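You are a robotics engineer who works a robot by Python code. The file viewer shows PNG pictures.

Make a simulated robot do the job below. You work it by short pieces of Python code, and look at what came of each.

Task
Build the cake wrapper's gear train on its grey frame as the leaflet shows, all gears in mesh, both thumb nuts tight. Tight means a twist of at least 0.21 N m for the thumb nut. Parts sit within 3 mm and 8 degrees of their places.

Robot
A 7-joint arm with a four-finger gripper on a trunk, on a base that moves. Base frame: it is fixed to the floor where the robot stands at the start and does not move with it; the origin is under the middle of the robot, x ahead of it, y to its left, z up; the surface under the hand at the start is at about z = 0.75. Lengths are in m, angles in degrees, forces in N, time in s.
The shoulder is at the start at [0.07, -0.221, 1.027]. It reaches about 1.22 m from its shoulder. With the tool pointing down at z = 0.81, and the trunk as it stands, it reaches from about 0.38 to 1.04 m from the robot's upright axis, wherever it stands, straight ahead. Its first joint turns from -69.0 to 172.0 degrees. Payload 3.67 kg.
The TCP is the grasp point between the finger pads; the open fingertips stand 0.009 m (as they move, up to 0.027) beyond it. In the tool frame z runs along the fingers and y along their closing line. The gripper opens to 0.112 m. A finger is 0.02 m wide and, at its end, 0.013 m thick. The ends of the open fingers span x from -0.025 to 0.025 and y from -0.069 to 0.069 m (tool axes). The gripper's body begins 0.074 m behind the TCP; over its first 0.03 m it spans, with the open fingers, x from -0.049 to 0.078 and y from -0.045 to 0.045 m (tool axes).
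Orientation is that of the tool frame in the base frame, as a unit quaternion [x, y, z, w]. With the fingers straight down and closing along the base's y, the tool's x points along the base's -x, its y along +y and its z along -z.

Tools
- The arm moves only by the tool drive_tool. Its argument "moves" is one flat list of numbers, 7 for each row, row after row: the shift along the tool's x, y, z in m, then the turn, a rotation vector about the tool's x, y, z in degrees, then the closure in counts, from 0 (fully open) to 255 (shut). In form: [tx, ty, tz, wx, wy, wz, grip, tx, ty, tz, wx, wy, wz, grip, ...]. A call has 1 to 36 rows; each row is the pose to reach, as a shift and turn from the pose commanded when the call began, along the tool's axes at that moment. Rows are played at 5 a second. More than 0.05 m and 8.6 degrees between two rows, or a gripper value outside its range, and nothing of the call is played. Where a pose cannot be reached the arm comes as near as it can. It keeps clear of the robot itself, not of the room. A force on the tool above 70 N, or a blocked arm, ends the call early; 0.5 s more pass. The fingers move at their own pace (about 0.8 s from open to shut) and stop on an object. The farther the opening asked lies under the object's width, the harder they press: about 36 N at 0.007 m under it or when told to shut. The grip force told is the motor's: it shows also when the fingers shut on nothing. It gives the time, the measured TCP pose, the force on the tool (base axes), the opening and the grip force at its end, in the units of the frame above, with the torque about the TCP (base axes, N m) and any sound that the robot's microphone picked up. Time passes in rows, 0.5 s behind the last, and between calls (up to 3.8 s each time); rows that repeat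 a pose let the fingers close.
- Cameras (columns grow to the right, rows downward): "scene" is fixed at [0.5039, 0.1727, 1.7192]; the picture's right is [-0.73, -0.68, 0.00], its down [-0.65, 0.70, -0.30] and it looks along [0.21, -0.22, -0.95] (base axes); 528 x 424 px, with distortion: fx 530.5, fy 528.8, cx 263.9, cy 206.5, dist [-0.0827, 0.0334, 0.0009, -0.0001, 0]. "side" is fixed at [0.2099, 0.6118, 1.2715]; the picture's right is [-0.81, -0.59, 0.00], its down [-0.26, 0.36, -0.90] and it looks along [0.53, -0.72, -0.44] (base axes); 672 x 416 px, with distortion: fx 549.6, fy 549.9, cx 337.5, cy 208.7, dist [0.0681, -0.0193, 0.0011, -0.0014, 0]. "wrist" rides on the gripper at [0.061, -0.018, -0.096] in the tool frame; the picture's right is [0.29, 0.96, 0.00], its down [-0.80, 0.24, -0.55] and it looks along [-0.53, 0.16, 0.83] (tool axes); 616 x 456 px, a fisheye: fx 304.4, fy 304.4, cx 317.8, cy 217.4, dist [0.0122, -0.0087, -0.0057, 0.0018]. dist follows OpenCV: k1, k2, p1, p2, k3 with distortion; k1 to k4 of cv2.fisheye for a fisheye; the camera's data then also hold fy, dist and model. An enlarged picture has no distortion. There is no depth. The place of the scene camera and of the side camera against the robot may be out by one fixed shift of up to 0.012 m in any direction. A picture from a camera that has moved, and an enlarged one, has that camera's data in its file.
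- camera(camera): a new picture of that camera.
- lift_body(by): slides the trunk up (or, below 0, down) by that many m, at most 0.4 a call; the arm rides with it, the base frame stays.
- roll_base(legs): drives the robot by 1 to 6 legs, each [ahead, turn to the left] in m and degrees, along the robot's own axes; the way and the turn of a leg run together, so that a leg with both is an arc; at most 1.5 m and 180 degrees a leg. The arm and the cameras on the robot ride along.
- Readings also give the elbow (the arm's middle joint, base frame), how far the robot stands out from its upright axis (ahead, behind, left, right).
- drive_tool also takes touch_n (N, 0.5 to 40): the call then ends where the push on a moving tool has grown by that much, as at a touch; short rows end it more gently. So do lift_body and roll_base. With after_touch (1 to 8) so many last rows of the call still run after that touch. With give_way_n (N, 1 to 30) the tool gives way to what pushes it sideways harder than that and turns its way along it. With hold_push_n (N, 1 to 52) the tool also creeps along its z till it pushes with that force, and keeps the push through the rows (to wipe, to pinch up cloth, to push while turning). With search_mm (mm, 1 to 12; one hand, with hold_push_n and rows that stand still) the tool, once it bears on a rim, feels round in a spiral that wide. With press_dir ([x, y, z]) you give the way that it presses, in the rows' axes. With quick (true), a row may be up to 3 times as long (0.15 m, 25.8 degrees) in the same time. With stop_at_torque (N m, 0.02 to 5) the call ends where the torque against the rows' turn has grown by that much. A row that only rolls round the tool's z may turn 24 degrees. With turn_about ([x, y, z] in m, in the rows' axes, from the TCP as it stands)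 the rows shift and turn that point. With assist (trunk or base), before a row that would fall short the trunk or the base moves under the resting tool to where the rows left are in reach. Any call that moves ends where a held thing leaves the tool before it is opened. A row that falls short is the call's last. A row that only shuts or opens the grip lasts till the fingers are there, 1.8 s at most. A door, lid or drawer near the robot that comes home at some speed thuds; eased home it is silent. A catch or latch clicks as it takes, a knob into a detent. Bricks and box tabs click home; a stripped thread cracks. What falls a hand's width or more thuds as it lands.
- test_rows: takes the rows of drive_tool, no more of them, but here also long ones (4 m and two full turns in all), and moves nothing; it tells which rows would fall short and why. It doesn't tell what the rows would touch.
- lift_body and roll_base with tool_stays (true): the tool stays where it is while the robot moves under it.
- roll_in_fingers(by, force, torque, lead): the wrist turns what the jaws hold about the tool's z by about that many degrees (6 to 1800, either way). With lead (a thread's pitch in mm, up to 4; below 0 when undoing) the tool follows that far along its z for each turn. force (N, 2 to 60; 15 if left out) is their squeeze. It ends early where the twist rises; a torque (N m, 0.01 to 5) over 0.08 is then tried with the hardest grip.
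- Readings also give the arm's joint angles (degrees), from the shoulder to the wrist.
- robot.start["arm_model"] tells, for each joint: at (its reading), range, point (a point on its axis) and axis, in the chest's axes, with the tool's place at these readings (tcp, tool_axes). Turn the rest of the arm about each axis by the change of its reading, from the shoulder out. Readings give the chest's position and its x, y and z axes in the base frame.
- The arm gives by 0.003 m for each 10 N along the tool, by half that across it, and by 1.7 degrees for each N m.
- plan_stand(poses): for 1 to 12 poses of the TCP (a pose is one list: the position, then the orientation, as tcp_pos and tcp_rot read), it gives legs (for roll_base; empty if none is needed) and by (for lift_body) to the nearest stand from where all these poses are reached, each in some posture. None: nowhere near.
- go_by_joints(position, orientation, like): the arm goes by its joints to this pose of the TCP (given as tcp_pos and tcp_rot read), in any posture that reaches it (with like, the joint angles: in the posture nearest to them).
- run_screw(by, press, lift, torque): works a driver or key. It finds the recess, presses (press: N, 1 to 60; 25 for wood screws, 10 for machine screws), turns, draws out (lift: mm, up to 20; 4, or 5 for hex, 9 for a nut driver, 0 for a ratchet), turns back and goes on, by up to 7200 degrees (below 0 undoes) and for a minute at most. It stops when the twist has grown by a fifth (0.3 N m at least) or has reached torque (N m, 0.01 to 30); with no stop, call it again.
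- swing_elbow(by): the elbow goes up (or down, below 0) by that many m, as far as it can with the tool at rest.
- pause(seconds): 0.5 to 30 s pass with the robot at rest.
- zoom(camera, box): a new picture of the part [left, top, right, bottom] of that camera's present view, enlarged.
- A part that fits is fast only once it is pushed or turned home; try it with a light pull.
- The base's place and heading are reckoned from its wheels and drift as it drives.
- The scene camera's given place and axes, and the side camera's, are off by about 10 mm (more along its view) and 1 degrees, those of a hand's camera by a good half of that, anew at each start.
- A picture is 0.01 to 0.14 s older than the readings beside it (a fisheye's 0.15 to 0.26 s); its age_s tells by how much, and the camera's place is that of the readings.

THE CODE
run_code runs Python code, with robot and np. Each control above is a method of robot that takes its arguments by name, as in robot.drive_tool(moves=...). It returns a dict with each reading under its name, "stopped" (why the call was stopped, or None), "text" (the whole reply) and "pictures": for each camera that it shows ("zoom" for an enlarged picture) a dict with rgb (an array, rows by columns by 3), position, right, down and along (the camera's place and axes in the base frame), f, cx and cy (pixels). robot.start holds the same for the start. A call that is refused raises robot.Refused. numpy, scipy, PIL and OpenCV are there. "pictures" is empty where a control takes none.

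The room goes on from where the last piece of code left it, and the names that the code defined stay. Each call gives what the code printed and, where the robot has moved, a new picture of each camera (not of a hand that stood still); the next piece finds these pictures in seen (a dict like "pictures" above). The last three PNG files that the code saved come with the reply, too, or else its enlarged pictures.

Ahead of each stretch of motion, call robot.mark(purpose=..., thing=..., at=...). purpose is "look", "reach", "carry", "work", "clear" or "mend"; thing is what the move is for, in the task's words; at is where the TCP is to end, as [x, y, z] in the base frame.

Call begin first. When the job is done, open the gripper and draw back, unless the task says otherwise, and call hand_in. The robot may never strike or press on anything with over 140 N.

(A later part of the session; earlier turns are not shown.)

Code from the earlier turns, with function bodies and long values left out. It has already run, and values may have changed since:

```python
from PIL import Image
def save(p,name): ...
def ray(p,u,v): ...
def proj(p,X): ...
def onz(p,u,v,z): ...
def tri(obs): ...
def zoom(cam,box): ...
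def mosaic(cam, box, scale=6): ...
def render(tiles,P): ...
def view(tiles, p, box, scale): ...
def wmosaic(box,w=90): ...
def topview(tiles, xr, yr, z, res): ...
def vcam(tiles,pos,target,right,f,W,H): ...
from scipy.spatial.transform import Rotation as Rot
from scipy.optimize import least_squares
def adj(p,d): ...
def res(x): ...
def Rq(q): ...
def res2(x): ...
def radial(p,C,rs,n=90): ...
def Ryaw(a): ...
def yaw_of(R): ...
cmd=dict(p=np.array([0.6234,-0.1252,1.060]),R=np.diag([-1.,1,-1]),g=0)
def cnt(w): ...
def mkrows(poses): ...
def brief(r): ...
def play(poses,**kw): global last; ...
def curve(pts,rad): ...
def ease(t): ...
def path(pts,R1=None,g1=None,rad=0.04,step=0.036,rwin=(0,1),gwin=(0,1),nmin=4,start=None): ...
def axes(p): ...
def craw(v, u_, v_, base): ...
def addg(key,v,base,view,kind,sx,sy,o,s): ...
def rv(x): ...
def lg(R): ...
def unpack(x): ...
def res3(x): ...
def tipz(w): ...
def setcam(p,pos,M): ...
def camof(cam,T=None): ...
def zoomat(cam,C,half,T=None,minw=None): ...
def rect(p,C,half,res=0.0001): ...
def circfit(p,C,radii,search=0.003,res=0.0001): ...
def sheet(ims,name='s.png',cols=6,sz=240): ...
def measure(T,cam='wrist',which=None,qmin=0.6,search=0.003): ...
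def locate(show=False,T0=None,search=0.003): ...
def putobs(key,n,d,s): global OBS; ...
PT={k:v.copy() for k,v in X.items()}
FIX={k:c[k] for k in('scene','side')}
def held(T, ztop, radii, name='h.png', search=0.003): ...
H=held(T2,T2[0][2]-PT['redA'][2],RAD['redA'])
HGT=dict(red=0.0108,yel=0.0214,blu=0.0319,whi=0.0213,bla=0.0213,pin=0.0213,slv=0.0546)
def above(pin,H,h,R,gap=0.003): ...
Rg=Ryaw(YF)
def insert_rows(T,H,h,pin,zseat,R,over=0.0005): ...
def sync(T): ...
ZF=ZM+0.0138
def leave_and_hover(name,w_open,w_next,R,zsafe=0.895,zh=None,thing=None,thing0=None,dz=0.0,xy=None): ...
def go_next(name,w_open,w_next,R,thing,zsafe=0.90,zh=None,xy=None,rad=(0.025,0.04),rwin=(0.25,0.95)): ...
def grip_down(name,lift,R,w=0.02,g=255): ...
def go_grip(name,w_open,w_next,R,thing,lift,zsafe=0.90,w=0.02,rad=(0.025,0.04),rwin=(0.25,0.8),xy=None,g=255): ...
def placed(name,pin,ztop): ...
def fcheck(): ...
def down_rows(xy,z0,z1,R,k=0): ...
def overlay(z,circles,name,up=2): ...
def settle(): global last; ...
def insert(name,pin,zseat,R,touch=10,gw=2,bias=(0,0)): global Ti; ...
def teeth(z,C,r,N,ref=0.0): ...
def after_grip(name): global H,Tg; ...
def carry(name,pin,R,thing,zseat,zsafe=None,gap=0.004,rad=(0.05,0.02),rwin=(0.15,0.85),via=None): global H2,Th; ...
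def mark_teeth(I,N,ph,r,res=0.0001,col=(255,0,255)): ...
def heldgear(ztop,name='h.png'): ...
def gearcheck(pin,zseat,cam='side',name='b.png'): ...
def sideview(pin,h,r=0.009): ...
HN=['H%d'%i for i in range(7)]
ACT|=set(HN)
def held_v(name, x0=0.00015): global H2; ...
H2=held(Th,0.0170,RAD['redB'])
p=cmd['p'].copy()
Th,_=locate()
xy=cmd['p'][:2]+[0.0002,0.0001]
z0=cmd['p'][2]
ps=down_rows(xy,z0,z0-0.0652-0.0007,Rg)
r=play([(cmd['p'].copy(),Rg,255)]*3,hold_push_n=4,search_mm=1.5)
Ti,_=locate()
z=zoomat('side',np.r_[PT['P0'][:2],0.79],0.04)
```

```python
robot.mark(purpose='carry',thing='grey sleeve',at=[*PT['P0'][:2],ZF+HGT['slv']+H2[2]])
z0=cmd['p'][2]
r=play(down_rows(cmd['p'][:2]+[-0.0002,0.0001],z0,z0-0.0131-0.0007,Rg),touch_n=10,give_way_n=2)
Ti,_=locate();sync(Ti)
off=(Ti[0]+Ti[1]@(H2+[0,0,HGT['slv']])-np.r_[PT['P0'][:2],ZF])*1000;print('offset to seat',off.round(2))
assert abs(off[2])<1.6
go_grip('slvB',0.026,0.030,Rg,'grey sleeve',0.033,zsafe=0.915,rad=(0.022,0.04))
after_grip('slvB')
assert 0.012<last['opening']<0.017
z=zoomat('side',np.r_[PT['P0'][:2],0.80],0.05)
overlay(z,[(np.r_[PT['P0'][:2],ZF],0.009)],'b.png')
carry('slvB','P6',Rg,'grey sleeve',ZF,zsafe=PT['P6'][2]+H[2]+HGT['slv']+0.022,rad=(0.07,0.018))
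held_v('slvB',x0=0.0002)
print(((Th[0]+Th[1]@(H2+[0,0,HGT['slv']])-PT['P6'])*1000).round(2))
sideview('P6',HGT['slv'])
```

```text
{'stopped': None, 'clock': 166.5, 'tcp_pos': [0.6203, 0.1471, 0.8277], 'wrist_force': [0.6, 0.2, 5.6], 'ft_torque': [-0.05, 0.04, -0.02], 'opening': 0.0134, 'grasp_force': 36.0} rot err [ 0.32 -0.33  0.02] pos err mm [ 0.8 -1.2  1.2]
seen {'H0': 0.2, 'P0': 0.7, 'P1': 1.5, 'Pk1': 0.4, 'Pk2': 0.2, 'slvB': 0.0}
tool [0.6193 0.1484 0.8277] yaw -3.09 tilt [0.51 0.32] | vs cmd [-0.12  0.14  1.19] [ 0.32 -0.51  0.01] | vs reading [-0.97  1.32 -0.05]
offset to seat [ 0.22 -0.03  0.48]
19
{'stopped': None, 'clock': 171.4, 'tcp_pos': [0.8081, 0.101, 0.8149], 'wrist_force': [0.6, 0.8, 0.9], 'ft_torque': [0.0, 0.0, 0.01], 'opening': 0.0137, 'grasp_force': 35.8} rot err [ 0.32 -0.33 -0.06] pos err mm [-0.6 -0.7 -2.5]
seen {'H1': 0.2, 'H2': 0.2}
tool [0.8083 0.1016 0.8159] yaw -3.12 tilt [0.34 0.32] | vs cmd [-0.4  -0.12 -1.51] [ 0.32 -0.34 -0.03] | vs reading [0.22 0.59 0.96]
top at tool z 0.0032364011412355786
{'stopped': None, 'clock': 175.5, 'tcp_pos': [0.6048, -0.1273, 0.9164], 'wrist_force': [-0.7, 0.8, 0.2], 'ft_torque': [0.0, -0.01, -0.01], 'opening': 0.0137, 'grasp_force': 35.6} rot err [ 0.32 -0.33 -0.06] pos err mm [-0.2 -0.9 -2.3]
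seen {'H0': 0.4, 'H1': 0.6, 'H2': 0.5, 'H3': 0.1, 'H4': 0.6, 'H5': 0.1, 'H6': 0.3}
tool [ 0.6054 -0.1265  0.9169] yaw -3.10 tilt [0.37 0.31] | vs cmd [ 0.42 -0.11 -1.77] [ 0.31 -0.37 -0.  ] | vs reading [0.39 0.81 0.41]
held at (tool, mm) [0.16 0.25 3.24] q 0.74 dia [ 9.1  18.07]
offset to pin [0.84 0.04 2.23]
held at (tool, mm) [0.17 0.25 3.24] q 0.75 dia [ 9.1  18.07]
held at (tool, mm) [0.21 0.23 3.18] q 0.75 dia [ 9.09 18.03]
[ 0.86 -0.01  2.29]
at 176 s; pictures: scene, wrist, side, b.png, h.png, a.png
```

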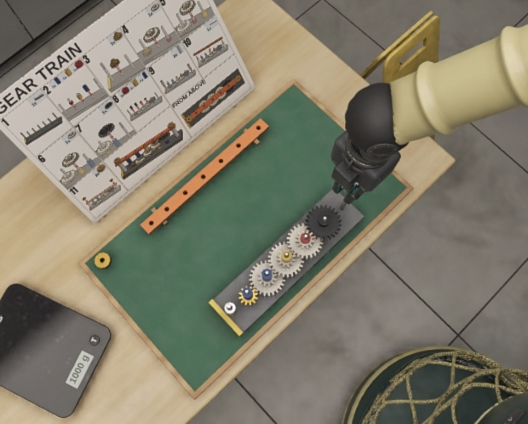

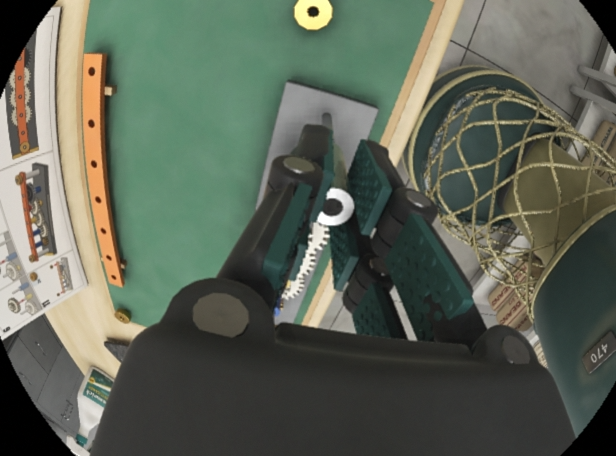

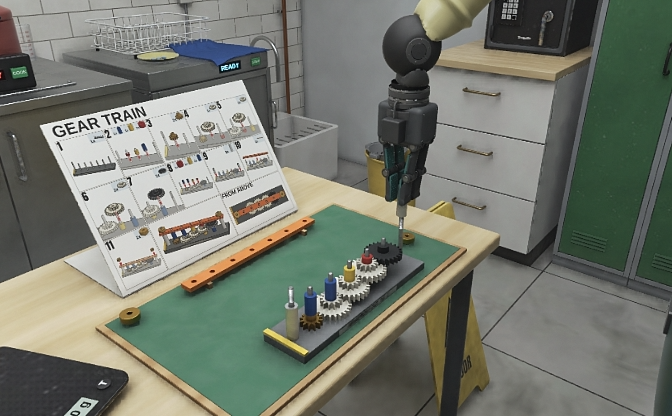

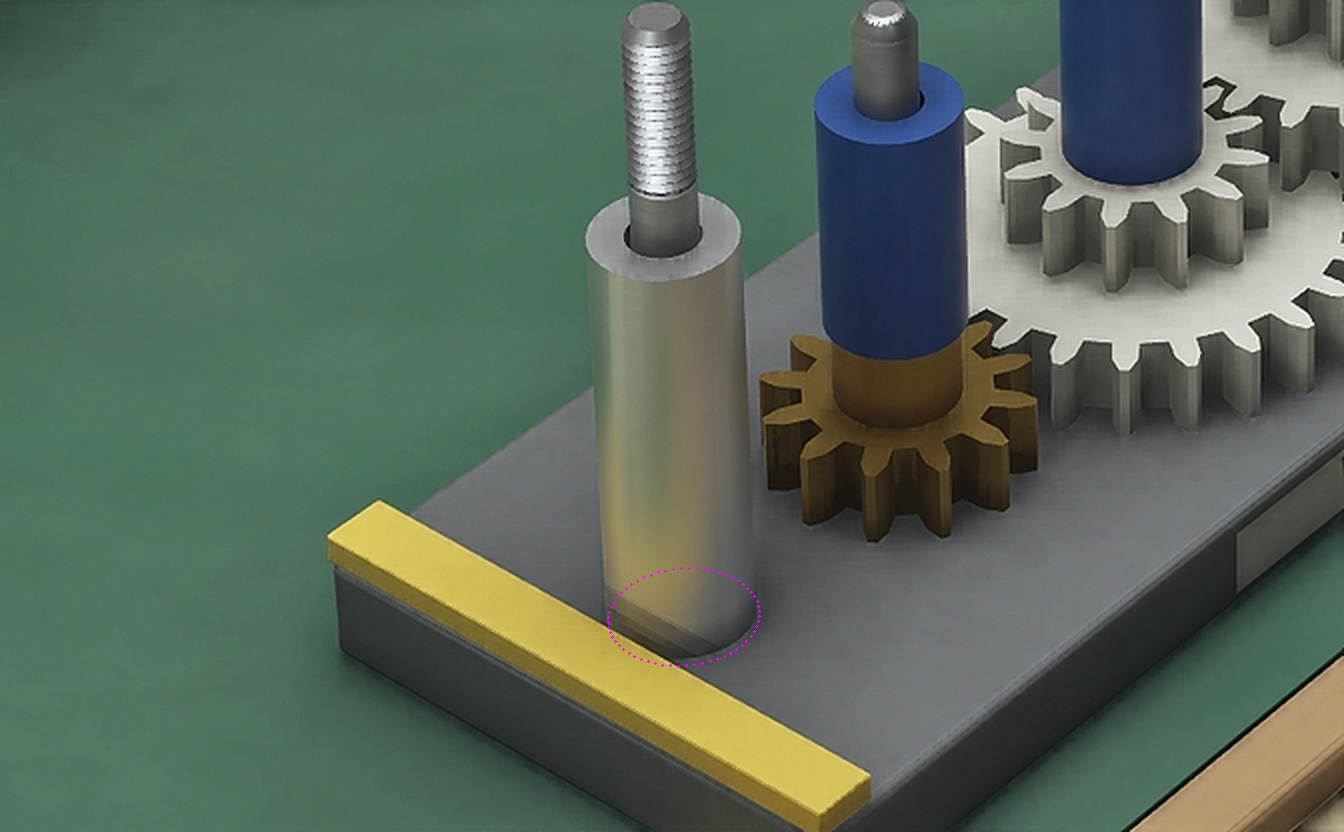

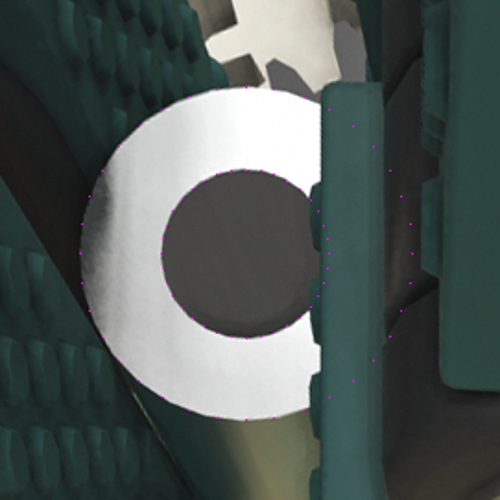

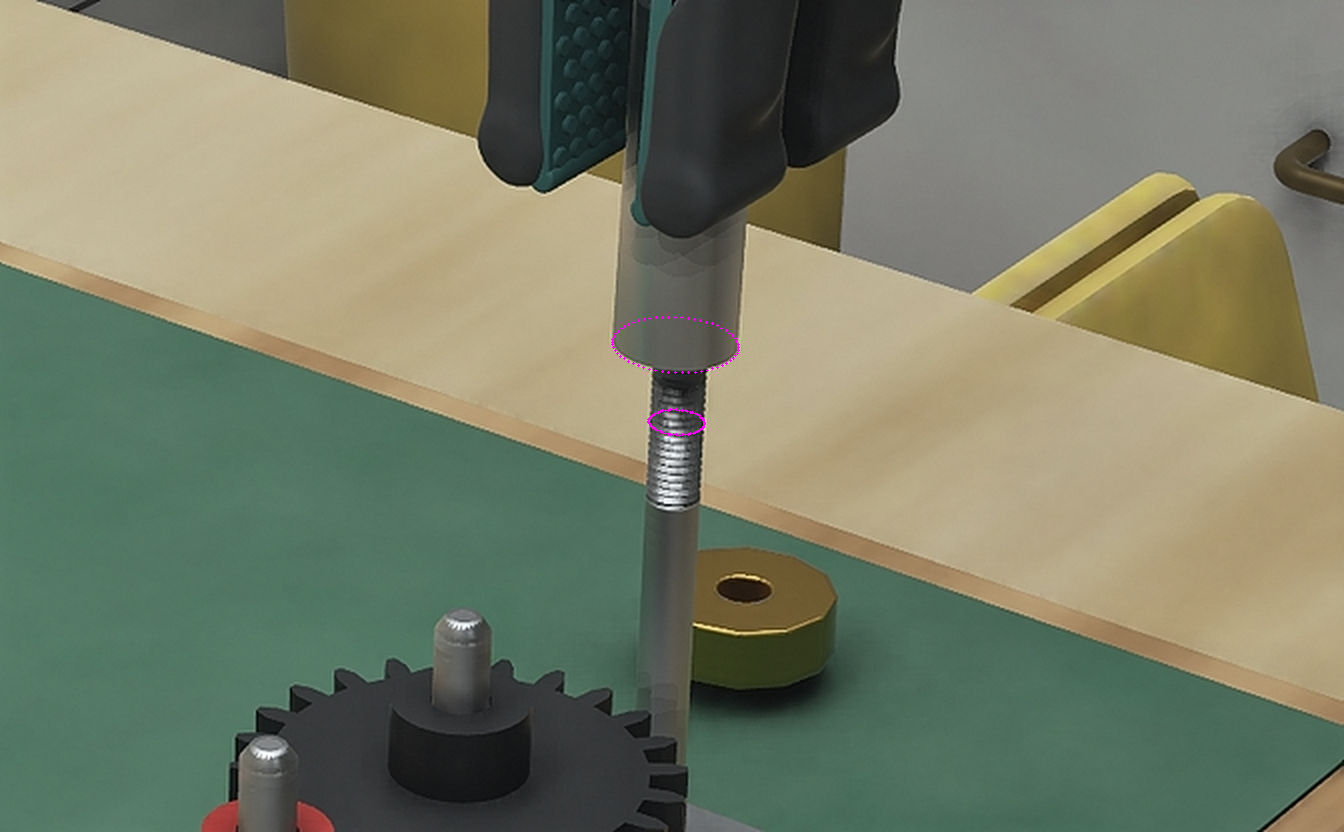

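```python
cmd['R']=Th[1].copy()
robot.mark(purpose='carry',thing='grey sleeve',at=[*PT['P6'][:2],ZF+0.0455+0.0262])
zrel=ZF+0.0455+0.0262-H2[2]-HGT['slv']
print('release height above seat',zrel-ZF)
ok=insert('slvB','P6',zrel,Rg,touch=8,bias=(0.0001,0));print(ok)
z=zoomat('side',np.r_[PT['P6'][:2],0.82],0.04);save(z,'a.png')
```

```text
release height above seat 0.013922726439449473
rows 20
{'stopped': None, 'clock': 180.3, 'tcp_pos': [0.6038, -0.1268, 0.8415], 'wrist_force': [-0.4, -0.1, -0.1], 'ft_torque': [-0.01, -0.03, -0.01], 'opening': 0.0137, 'grasp_force': 35.9} rot err [0.  0.  0.1] pos err mm [-1.2 -0.6 -1.1]
seen {'H6': 0.1, 'P5': 0.4, 'P6': 0.3}
tool [ 0.6048 -0.1268  0.8437] yaw -3.04 tilt [-0.    0.04] | vs cmd [-0.18 -0.66  1.1 ] [0.04 0.   0.06] | vs reading [ 1.02 -0.02  2.2 ]
offset to seat [-0.08 -0.62  0.4 ]
True
at 180 s; pictures: scene, wrist, side, a.png
```

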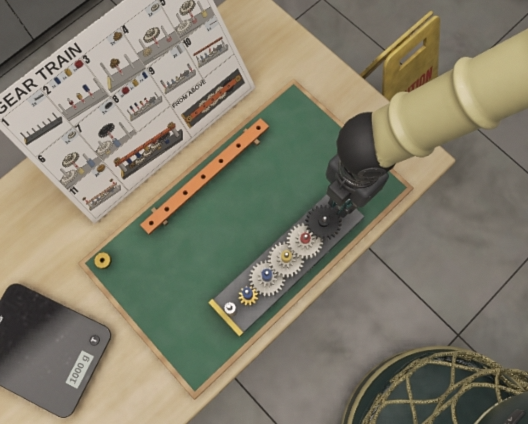

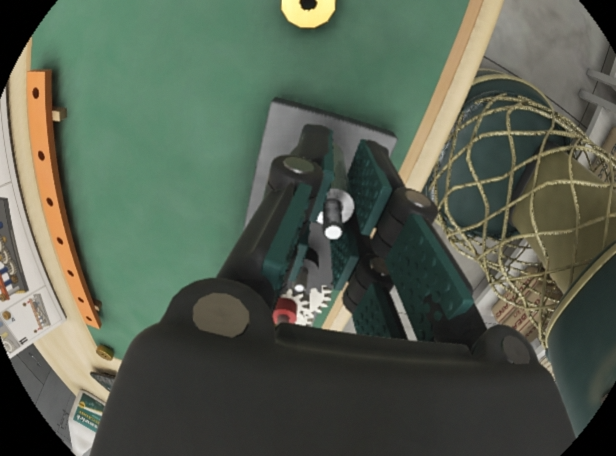

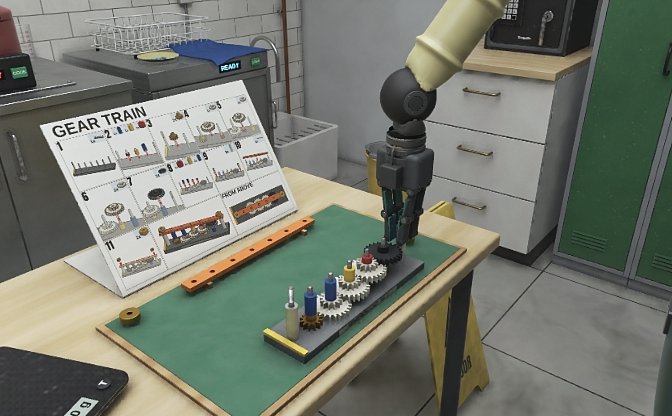

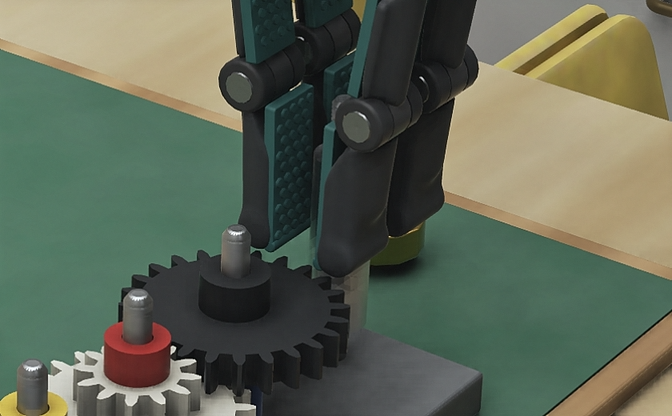

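```python
ms=measure(None,'scene',HN,qmin=.5,search=0.002)
print({n:((f['X']-PT[n])[:2]*1000).round(2).tolist() for n,f in ms.items()})
db=PT['H0']-PT['H6'];YB=np.degrees(np.arctan2(db[1],db[0]))-90;CB=(PT['H0']+PT['H6'])/2;print(YB,CB,np.linalg.norm(db))
ub=db/np.linalg.norm(db);print('holes',[round(1000*(PT[n]-CB)@ub,2) for n in HN])
dp=PT['P0']-PT['P6'];CP=(PT['P0']+PT['P6'])/2;up_=dp/np.linalg.norm(dp);print('pins',[round(1000*(PT['P%d'%i]-CP)@up_,2) for i in range(7)])
go_grip('H3',0.026,0.038,Ryaw(YB),'orange bar',0.0085,zsafe=0.912,w=0.03,rad=(0.025,0.05),xy=CB[:2])
z=zoomat('side',np.r_[PT['P6'][:2],0.81],0.05)
overlay(z,[(np.r_[PT['P6'][:2],ZF+HGT['slv']],0.009)],'a.png')
z=zoomat('side',CB,0.05);save(z,'b.png')
```

```text
{'H0': [-0.02, -0.06], 'H1': [0.05, -0.08], 'H2': [-0.03, -0.06], 'H3': [-0.07, -0.08], 'H4': [-0.08, -0.05], 'H5': [-0.02, -0.05], 'H6': [-0.01, -0.05]}
-2.273879220411146 [ 0.8358 -0.0008  0.7762] 0.2752320537284833
holes [np.float64(137.62), np.float64(99.22), np.float64(53.36), np.float64(7.51), np.float64(-38.33), np.float64(-84.17), np.float64(-137.62)]
pins [np.float64(137.64), np.float64(99.2), np.float64(53.38), np.float64(7.53), np.float64(-38.28), np.float64(-84.02), np.float64(-137.64)]
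22
{'stopped': None, 'clock': 185.3, 'tcp_pos': [0.8351, 0.0008, 0.7925], 'wrist_force': [0.3, 0.4, 1.3], 'ft_torque': [-0.01, 0.0, -0.03], 'opening': 0.0241, 'grasp_force': 36.2} rot err [-0.4   0.09  0.01] pos err mm [-0.7  1.6 -0.6]
at 185 s; pictures: scene, wrist, side, a.png, b.png
```

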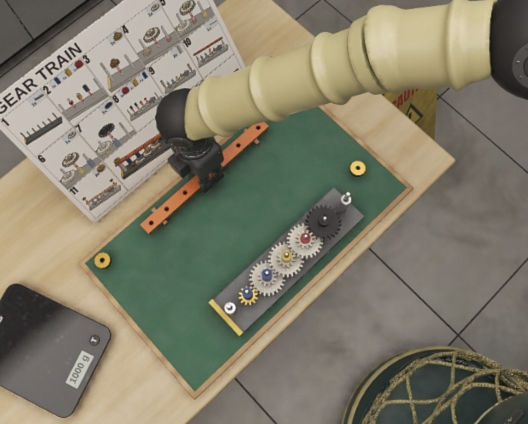

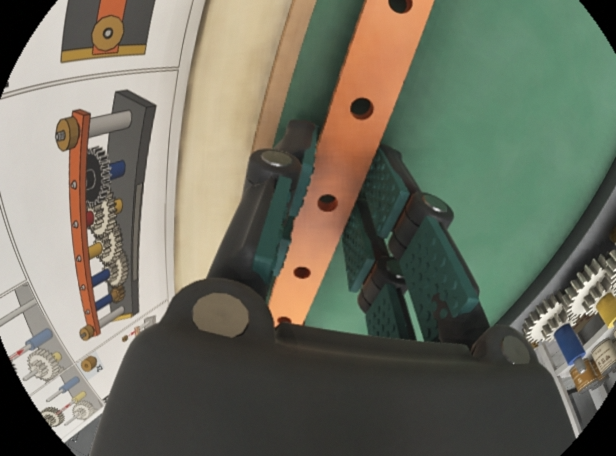

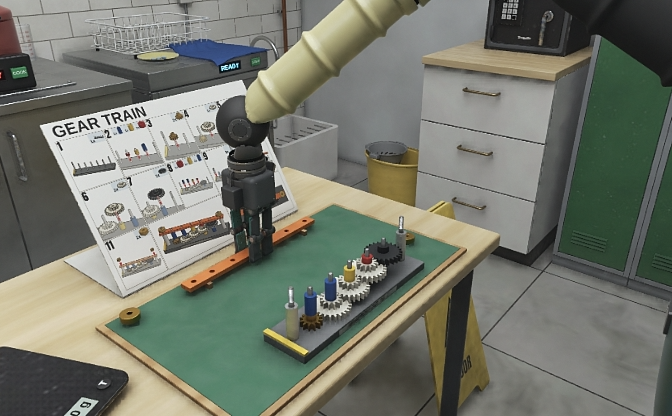

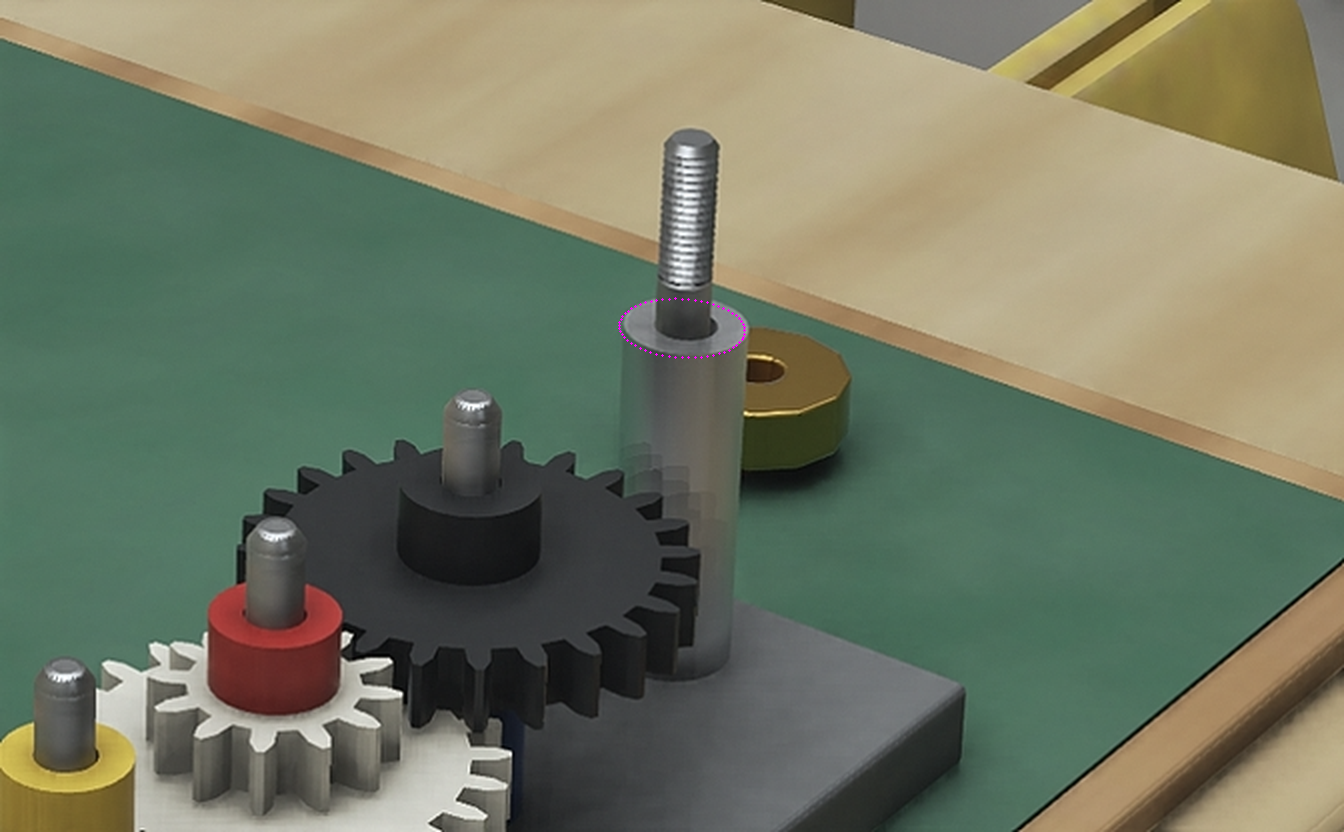

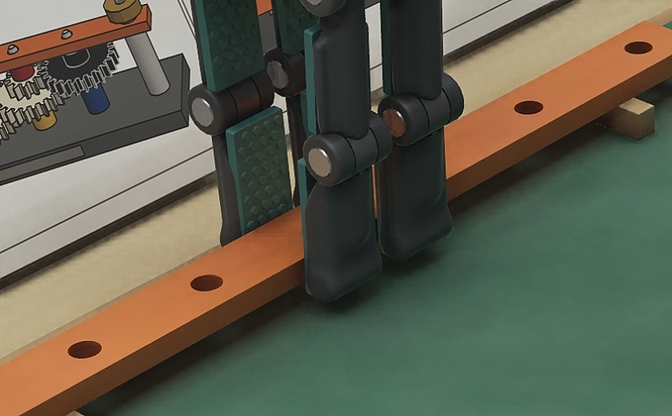

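```python
SH=np.array([137.63,99.21,53.37,7.52,-38.31,-84.15,-137.63])/1000
def barpose(C,yaw,pitch=0.0,search=0.003,show=True):
    # C: middle of the top face
    def holes(x):
        u=np.array([-np.sin(x[3]),np.cos(x[3]),x[4]]);return x[:3]+SH[:,None]*u
    x0=np.r_[C,np.radians(yaw),pitch];P=holes(x0);ob=[];ims=[]
    for cam in('scene','side'):
        for i in range(7):
            z=zoomat(cam,P[i],0.012)
            f=circfit(z,P[i],[.0046],search)
            if f and f['q']>0.55: ob.append((cam,i,f['d']));ims.append(('%s %d %.2f'%(cam,i,f['q']),f['img']))
    def f(x):
        P=holes(x);o=[]
        for cam,i,d in ob:
            v=P[i]-FIX[cam][0];L=np.linalg.norm(v);o.append((FIX[cam][1].T@v/L-d)*L/0.0001)
        return np.concatenate(o+[(x-x0)/[.003,.003,.003,.02,.01]])
    s=least_squares(f,x0,x_scale=0.001,loss='soft_l1',f_scale=1.5)
    e=np.linalg.norm(s.fun[:-5].reshape(-1,3),axis=1)
    print('bar seen',[(c_[:2],i,round(float(v),1)) for (c_,i,_),v in zip(ob,e)])
    print('bar',s.x[:3],'yaw %.2f pitch %.2f'%(np.degrees(s.x[3]),np.degrees(s.x[4])))
    if show: sheet(ims,cols=7)
    return s.x[:3],np.degrees(s.x[3]),holes(s.x)
ms=measure(None,'scene',['P%d'%i for i in range(7)],qmin=.5,search=0.002)
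print({n:((f['X']-PT[n])[:2]*1000).round(2).tolist() for n,f in ms.items()})
for n in('P0','P6'):
    if n in ms: PT[n]=ms[n]['X']+[0.00002,0.00004,0]
dp=PT['P0']-PT['P6'];CP=(PT['P0']+PT['P6'])/2;YF2=np.degrees(np.arctan2(dp[1],dp[0]))-90;print(CP,YF2)
Cb,yb,Hs=barpose(CB,YB)
for n,X_ in zip(HN,Hs): PT[n]=X_
Tg,_=locate()
ACT-=set(HN)
HB=Tg[1].T@(Cb-Tg[0]);print('bar top in tool',HB*1000)
sync(Tg)
cmd['R']=Rot.from_rotvec(0.6*lg(Tg[1]@cmd['R'].T)*[1,1,0]).as_matrix()@cmd['R']
Rb=Ryaw(YB+(YF2-yb))
tgt=CP+[0,0,0.008+0.005]-Rb@HB
zs=tgt[2]+0.016
robot.mark(purpose='carry',thing='orange bar',at=[*tgt[:2],ZF+HGT['slv']+0.008+HB[2]])
play(path([np.r_[cmd['p'][:2],zs],np.r_[tgt[:2],zs],tgt],Rb,rad=[0.05,0.014],step=0.03))
settle()
Cb,yb,Hs=barpose(CP+[0,0,0.013],YF2,search=0.005)
print('ends',((Hs[0]-PT['P0'])*1000).round(2),((Hs[6]-PT['P6'])*1000).round(2))
```

```text
{'P0': [0.07, -0.15], 'P1': [0.11, -0.02], 'P2': [0.1, 0.03], 'P3': [0.1, 0.02], 'P4': [-0.05, -0.06], 'P5': [0.06, -0.11], 'P6': [0.08, -0.12]}
[0.6122 0.011  0.8568] -3.098051964384595
bar seen [('sc', 0, 0.7), ('sc', 1, 0.6), ('sc', 2, 0.2), ('sc', 5, 0.1), ('sc', 6, 0.2), ('si', 0, 0.2), ('si', 1, 0.1), ('si', 2, 0.7), ('si', 5, 0.4), ('si', 6, 0.2)]
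bar [ 0.8363 -0.0009  0.7762] yaw -2.30 pitch -0.01
seen {'H1': 0.3, 'H2': 0.1, 'H3': 0.3, 'H4': 0.2}
tool [0.8369 0.0011 0.7921] yaw -2.37 tilt [-0.08 -0.4 ] | vs cmd [ 1.02  1.94 -1.04] [-0.4   0.08 -0.1 ] | vs reading [ 1.76  0.32 -0.44]
bar top in tool [ 1.9035  0.5034 15.8717]
{'stopped': None, 'clock': 189.2, 'tcp_pos': [0.6102, 0.0113, 0.8847], 'wrist_force': [-0.1, 0.0, -0.6], 'ft_torque': [0.0, -0.02, -0.01], 'opening': 0.0241, 'grasp_force': 36.1} rot err [0.   0.   0.24] pos err mm [-2.6 -1.6 -1. ]
bar seen [('sc', 1, 0.6), ('sc', 2, 0.9), ('si', 0, 0.5), ('si', 1, 0.2), ('si', 2, 0.6), ('si', 5, 0.2), ('si', 6, 0.2)]
bar [0.6109 0.0098 0.869 ] yaw -2.77 pitch 0.41
ends [-2.11 -1.16 13.17] [-0.54 -1.25 11.16]
at 190 s; pictures: scene, wrist, side, s.png
```

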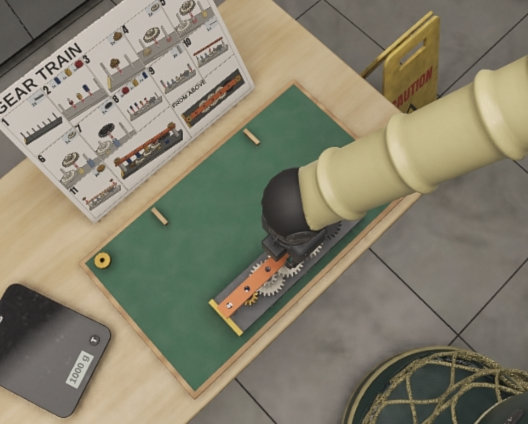

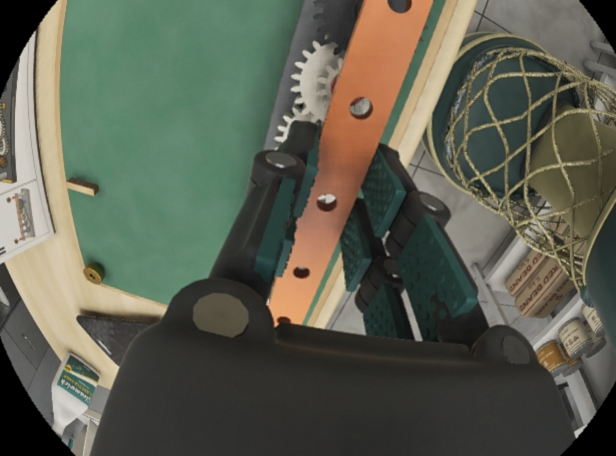

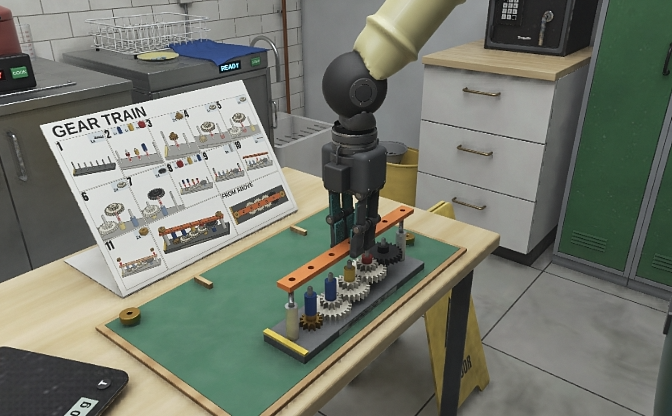

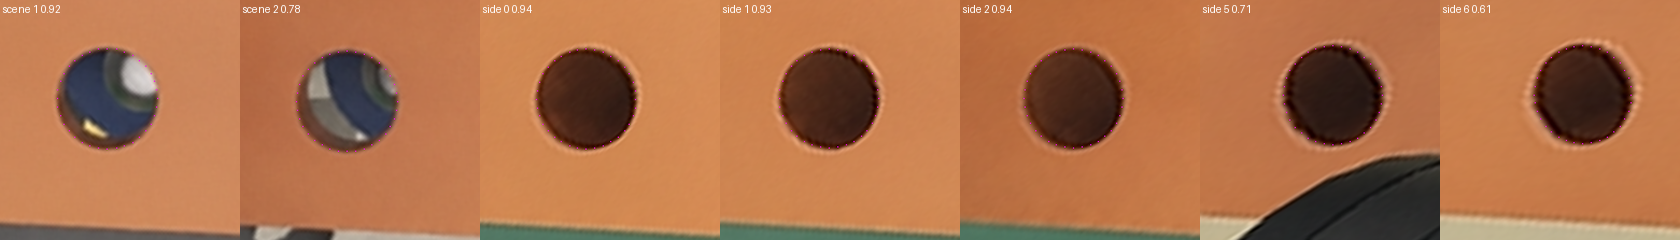

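```python
def bar_corr(dyaw,dpitch):
    return Rot.from_euler('z',dyaw,degrees=True).as_matrix()@Rot.from_rotvec(np.radians(dpitch)*np.array([0.9985,-0.054,0])).as_matrix()@cmd['R']
Rn=bar_corr(YF2-yb,-0.3)
p=cmd['p'].copy();xy=p[:2]+(CP-Cb)[:2]
zend=p[2]-(Cb[2]-0.008-0.8385)
ps=[(np.r_[xy,p[2]-0.0007],Rn,255),(np.r_[xy,p[2]-0.0018],Rn,255)]+down_rows(xy,p[2]-0.0018,zend,Rn)
r=play(ps,touch_n=6)
Cb,yb,Hs=barpose(np.r_[CP[:2],0.8465 if not r['stopped'] else Cb[2]+r['tcp_pos'][2]-p[2]],YF2,search=0.003)
print('ends',((Hs[0]-PT['P0'])*1000).round(2),((Hs[6]-PT['P6'])*1000).round(2))
za=zoomat('side',Hs[0],0.01);zb=zoomat('side',Hs[6],0.01);zc=zoomat('scene',Hs[0],0.01)
Image.fromarray(np.hstack([za['rgb'][100:316,200:472],zb['rgb'][100:316,200:472],zc['rgb'][104:320,130:400]])).resize((1628,432),Image.LANCZOS).save('a.png')
```

```text
{'stopped': None, 'clock': 191.9, 'tcp_pos': [0.614, 0.012, 0.861], 'wrist_force': [-0.4, 0.1, -1.1], 'ft_torque': [0.0, -0.02, 0.09], 'opening': 0.0241, 'grasp_force': 36.1} rot err [ 0.46 -0.02  0.32] pos err mm [-0.1 -2.1 -2.2]
bar seen [('sc', 0, 0.8), ('sc', 1, 0.5), ('sc', 2, 0.4), ('si', 1, 0.1), ('si', 2, 0.5), ('si', 5, 0.2)]
bar [0.6129 0.0102 0.8461] yaw -3.16 pitch 0.44
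ends [ 0.87 -0.81 -9.68] [  0.56  -0.8  -11.81]
at 192 s; pictures: scene, wrist, side, s.png, a.png
```

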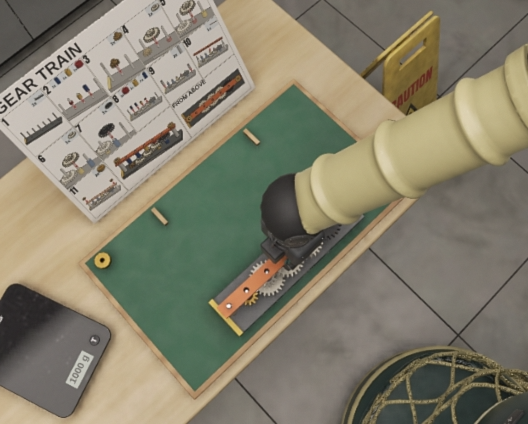

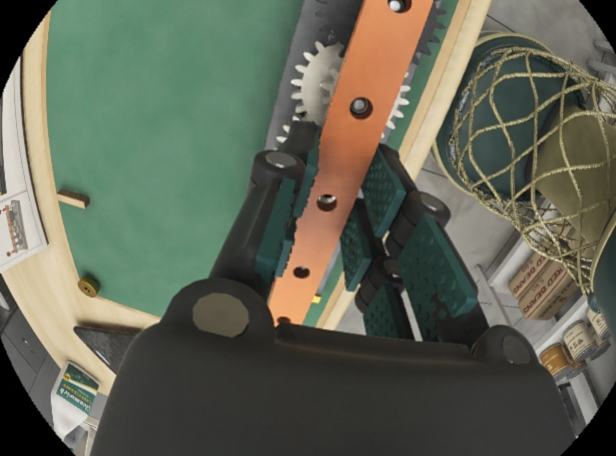

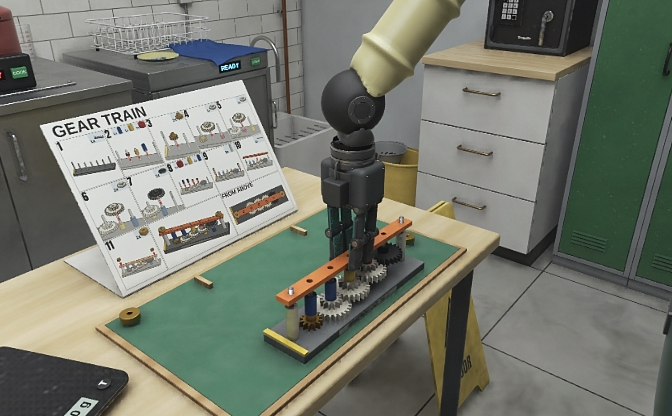

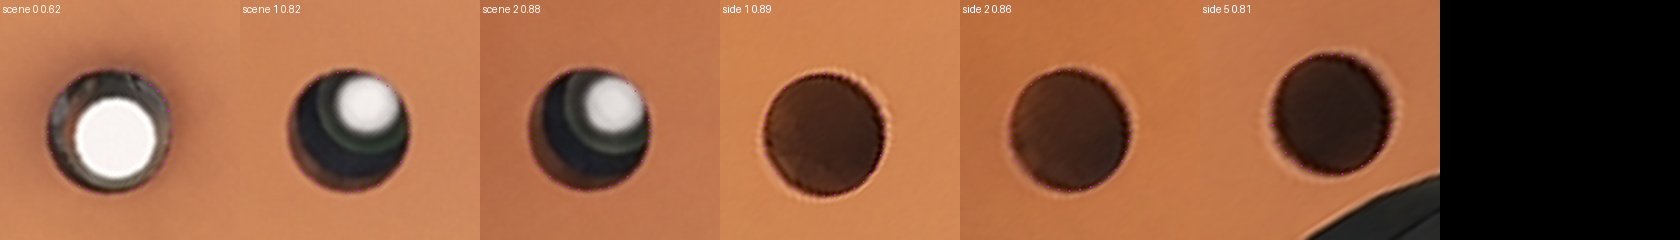

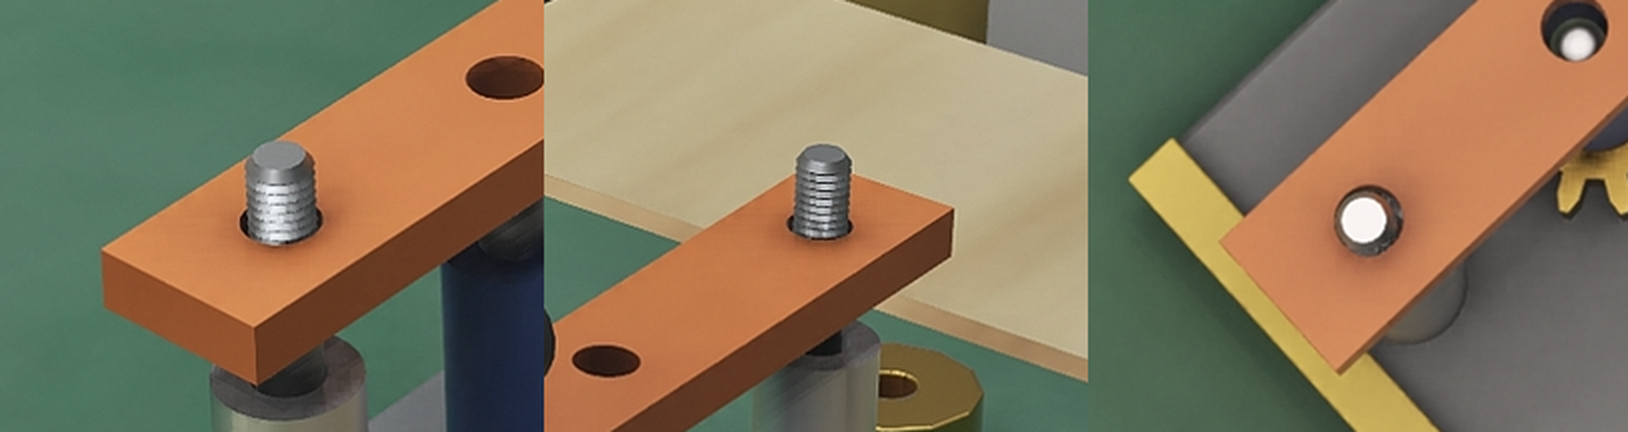

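```python
p=cmd['p'].copy()
play([(p+[-0.0008,0.0008,-0.0003],Rn,255)])
Cb,yb,Hs=barpose(Cb+[-0.0007,0.0007,-0.0003],YF2,pitch=0.007,search=0.002)
print('ends',((Hs[0]-PT['P0'])*1000).round(2),((Hs[6]-PT['P6'])*1000).round(2))
def endsview():
    za=zoomat('side',Hs[0],0.01);zb=zoomat('side',Hs[6],0.01);zc=zoomat('scene',Hs[0],0.01)
    Image.fromarray(np.hstack([za['rgb'][100:316,200:472],zb['rgb'][100:316,200:472],zc['rgb'][104:320,130:400]])).resize((1628,432),Image.LANCZOS).save('a.png')
endsview()
```

```text
{'stopped': None, 'clock': 192.5, 'tcp_pos': [0.6114, 0.0122, 0.861], 'wrist_force': [-0.1, 0.6, -1.2], 'ft_torque': [-0.03, 0.0, 0.0], 'opening': 0.0241, 'grasp_force': 36.0} rot err [ 0.46 -0.02 -0.  ] pos err mm [-1.9 -2.7 -1.9]
bar seen [('sc', 1, 0.4), ('sc', 2, 0.3), ('si', 1, 0.3), ('si', 2, 0.5), ('si', 5, 0.0)]
bar [0.6122 0.0109 0.8455] yaw -3.29 pitch 0.42
ends [  0.46  -0.08 -10.3 ] [ -0.44  -0.04 -12.34]
at 193 s; pictures: scene, wrist, side, s.png, a.png
```

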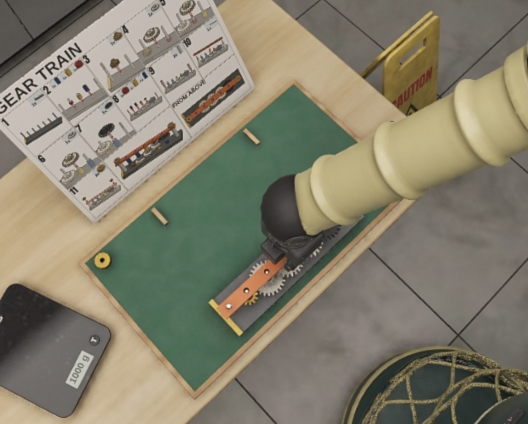

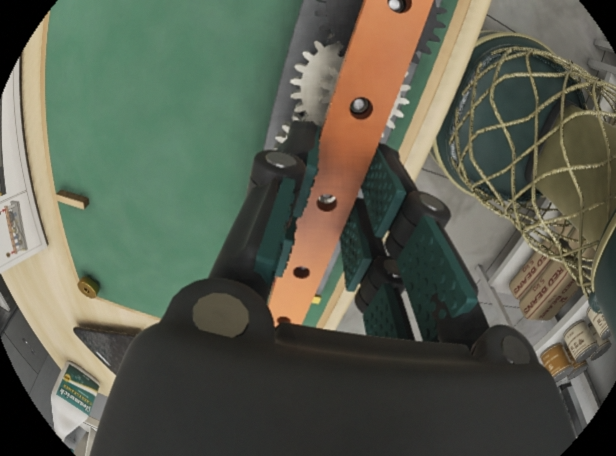

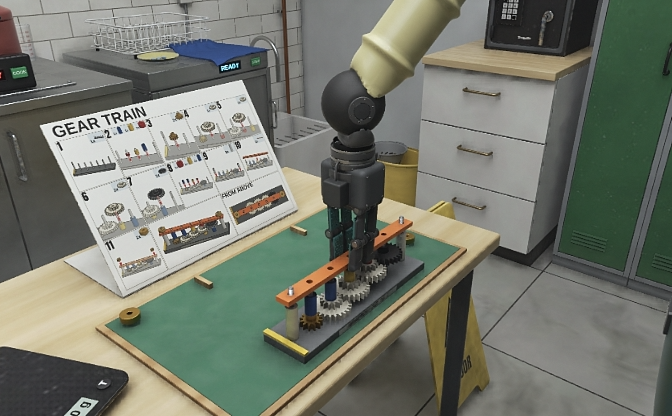

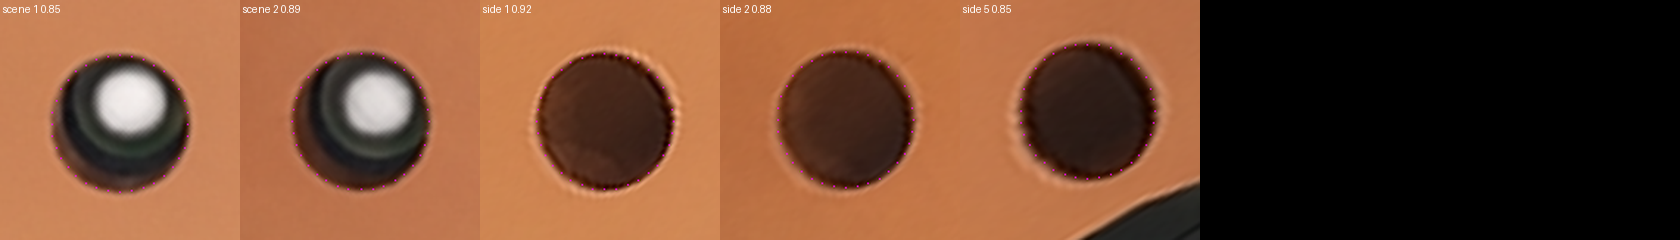

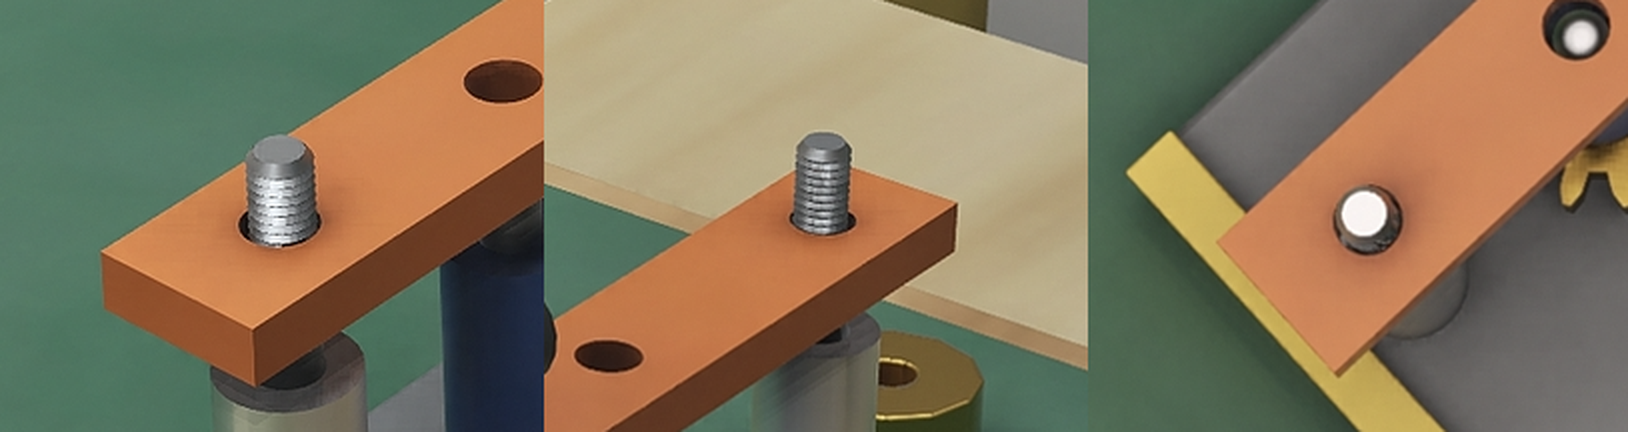

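```python
Rn=bar_corr(0.17,0)
p=cmd['p'].copy();dz=Cb[2]-(ZF+HGT['slv']+0.008)+0.0008
ps=[(p-[0,0,0.0002],Rn,255)]+[(p-[0,0,d],Rn,255) for d in np.linspace(0,dz,8)[1:]]
r=play(ps,touch_n=8)
Cb,yb,Hs=barpose(np.r_[CP[:2],r['tcp_pos'][2]-0.0155],YF2,pitch=0.003,search=0.004)
print('ends',((Hs[0]-PT['P0'])*1000).round(2),((Hs[6]-PT['P6'])*1000).round(2))
endsview()
```

```text
{'stopped': None, 'clock': 194.5, 'tcp_pos': [0.6118, 0.0128, 0.8506], 'wrist_force': [0.6, 0.7, -0.5], 'ft_torque': [-0.21, 0.02, -0.04], 'opening': 0.0241, 'grasp_force': 36.1} rot err [ 0.14  0.15 -0.01] pos err mm [-1.5 -2.1 -0.2]
bar seen [('sc', 1, 0.1), ('sc', 2, 0.1), ('si', 1, 0.1), ('si', 2, 0.1), ('si', 5, 0.0)]
bar [0.6119 0.0107 0.8351] yaw -3.24 pitch 0.13
ends [  0.06  -0.26 -21.45] [ -0.64  -0.23 -22.11]
at 194 s; pictures: scene, wrist, side, s.png, a.png
```

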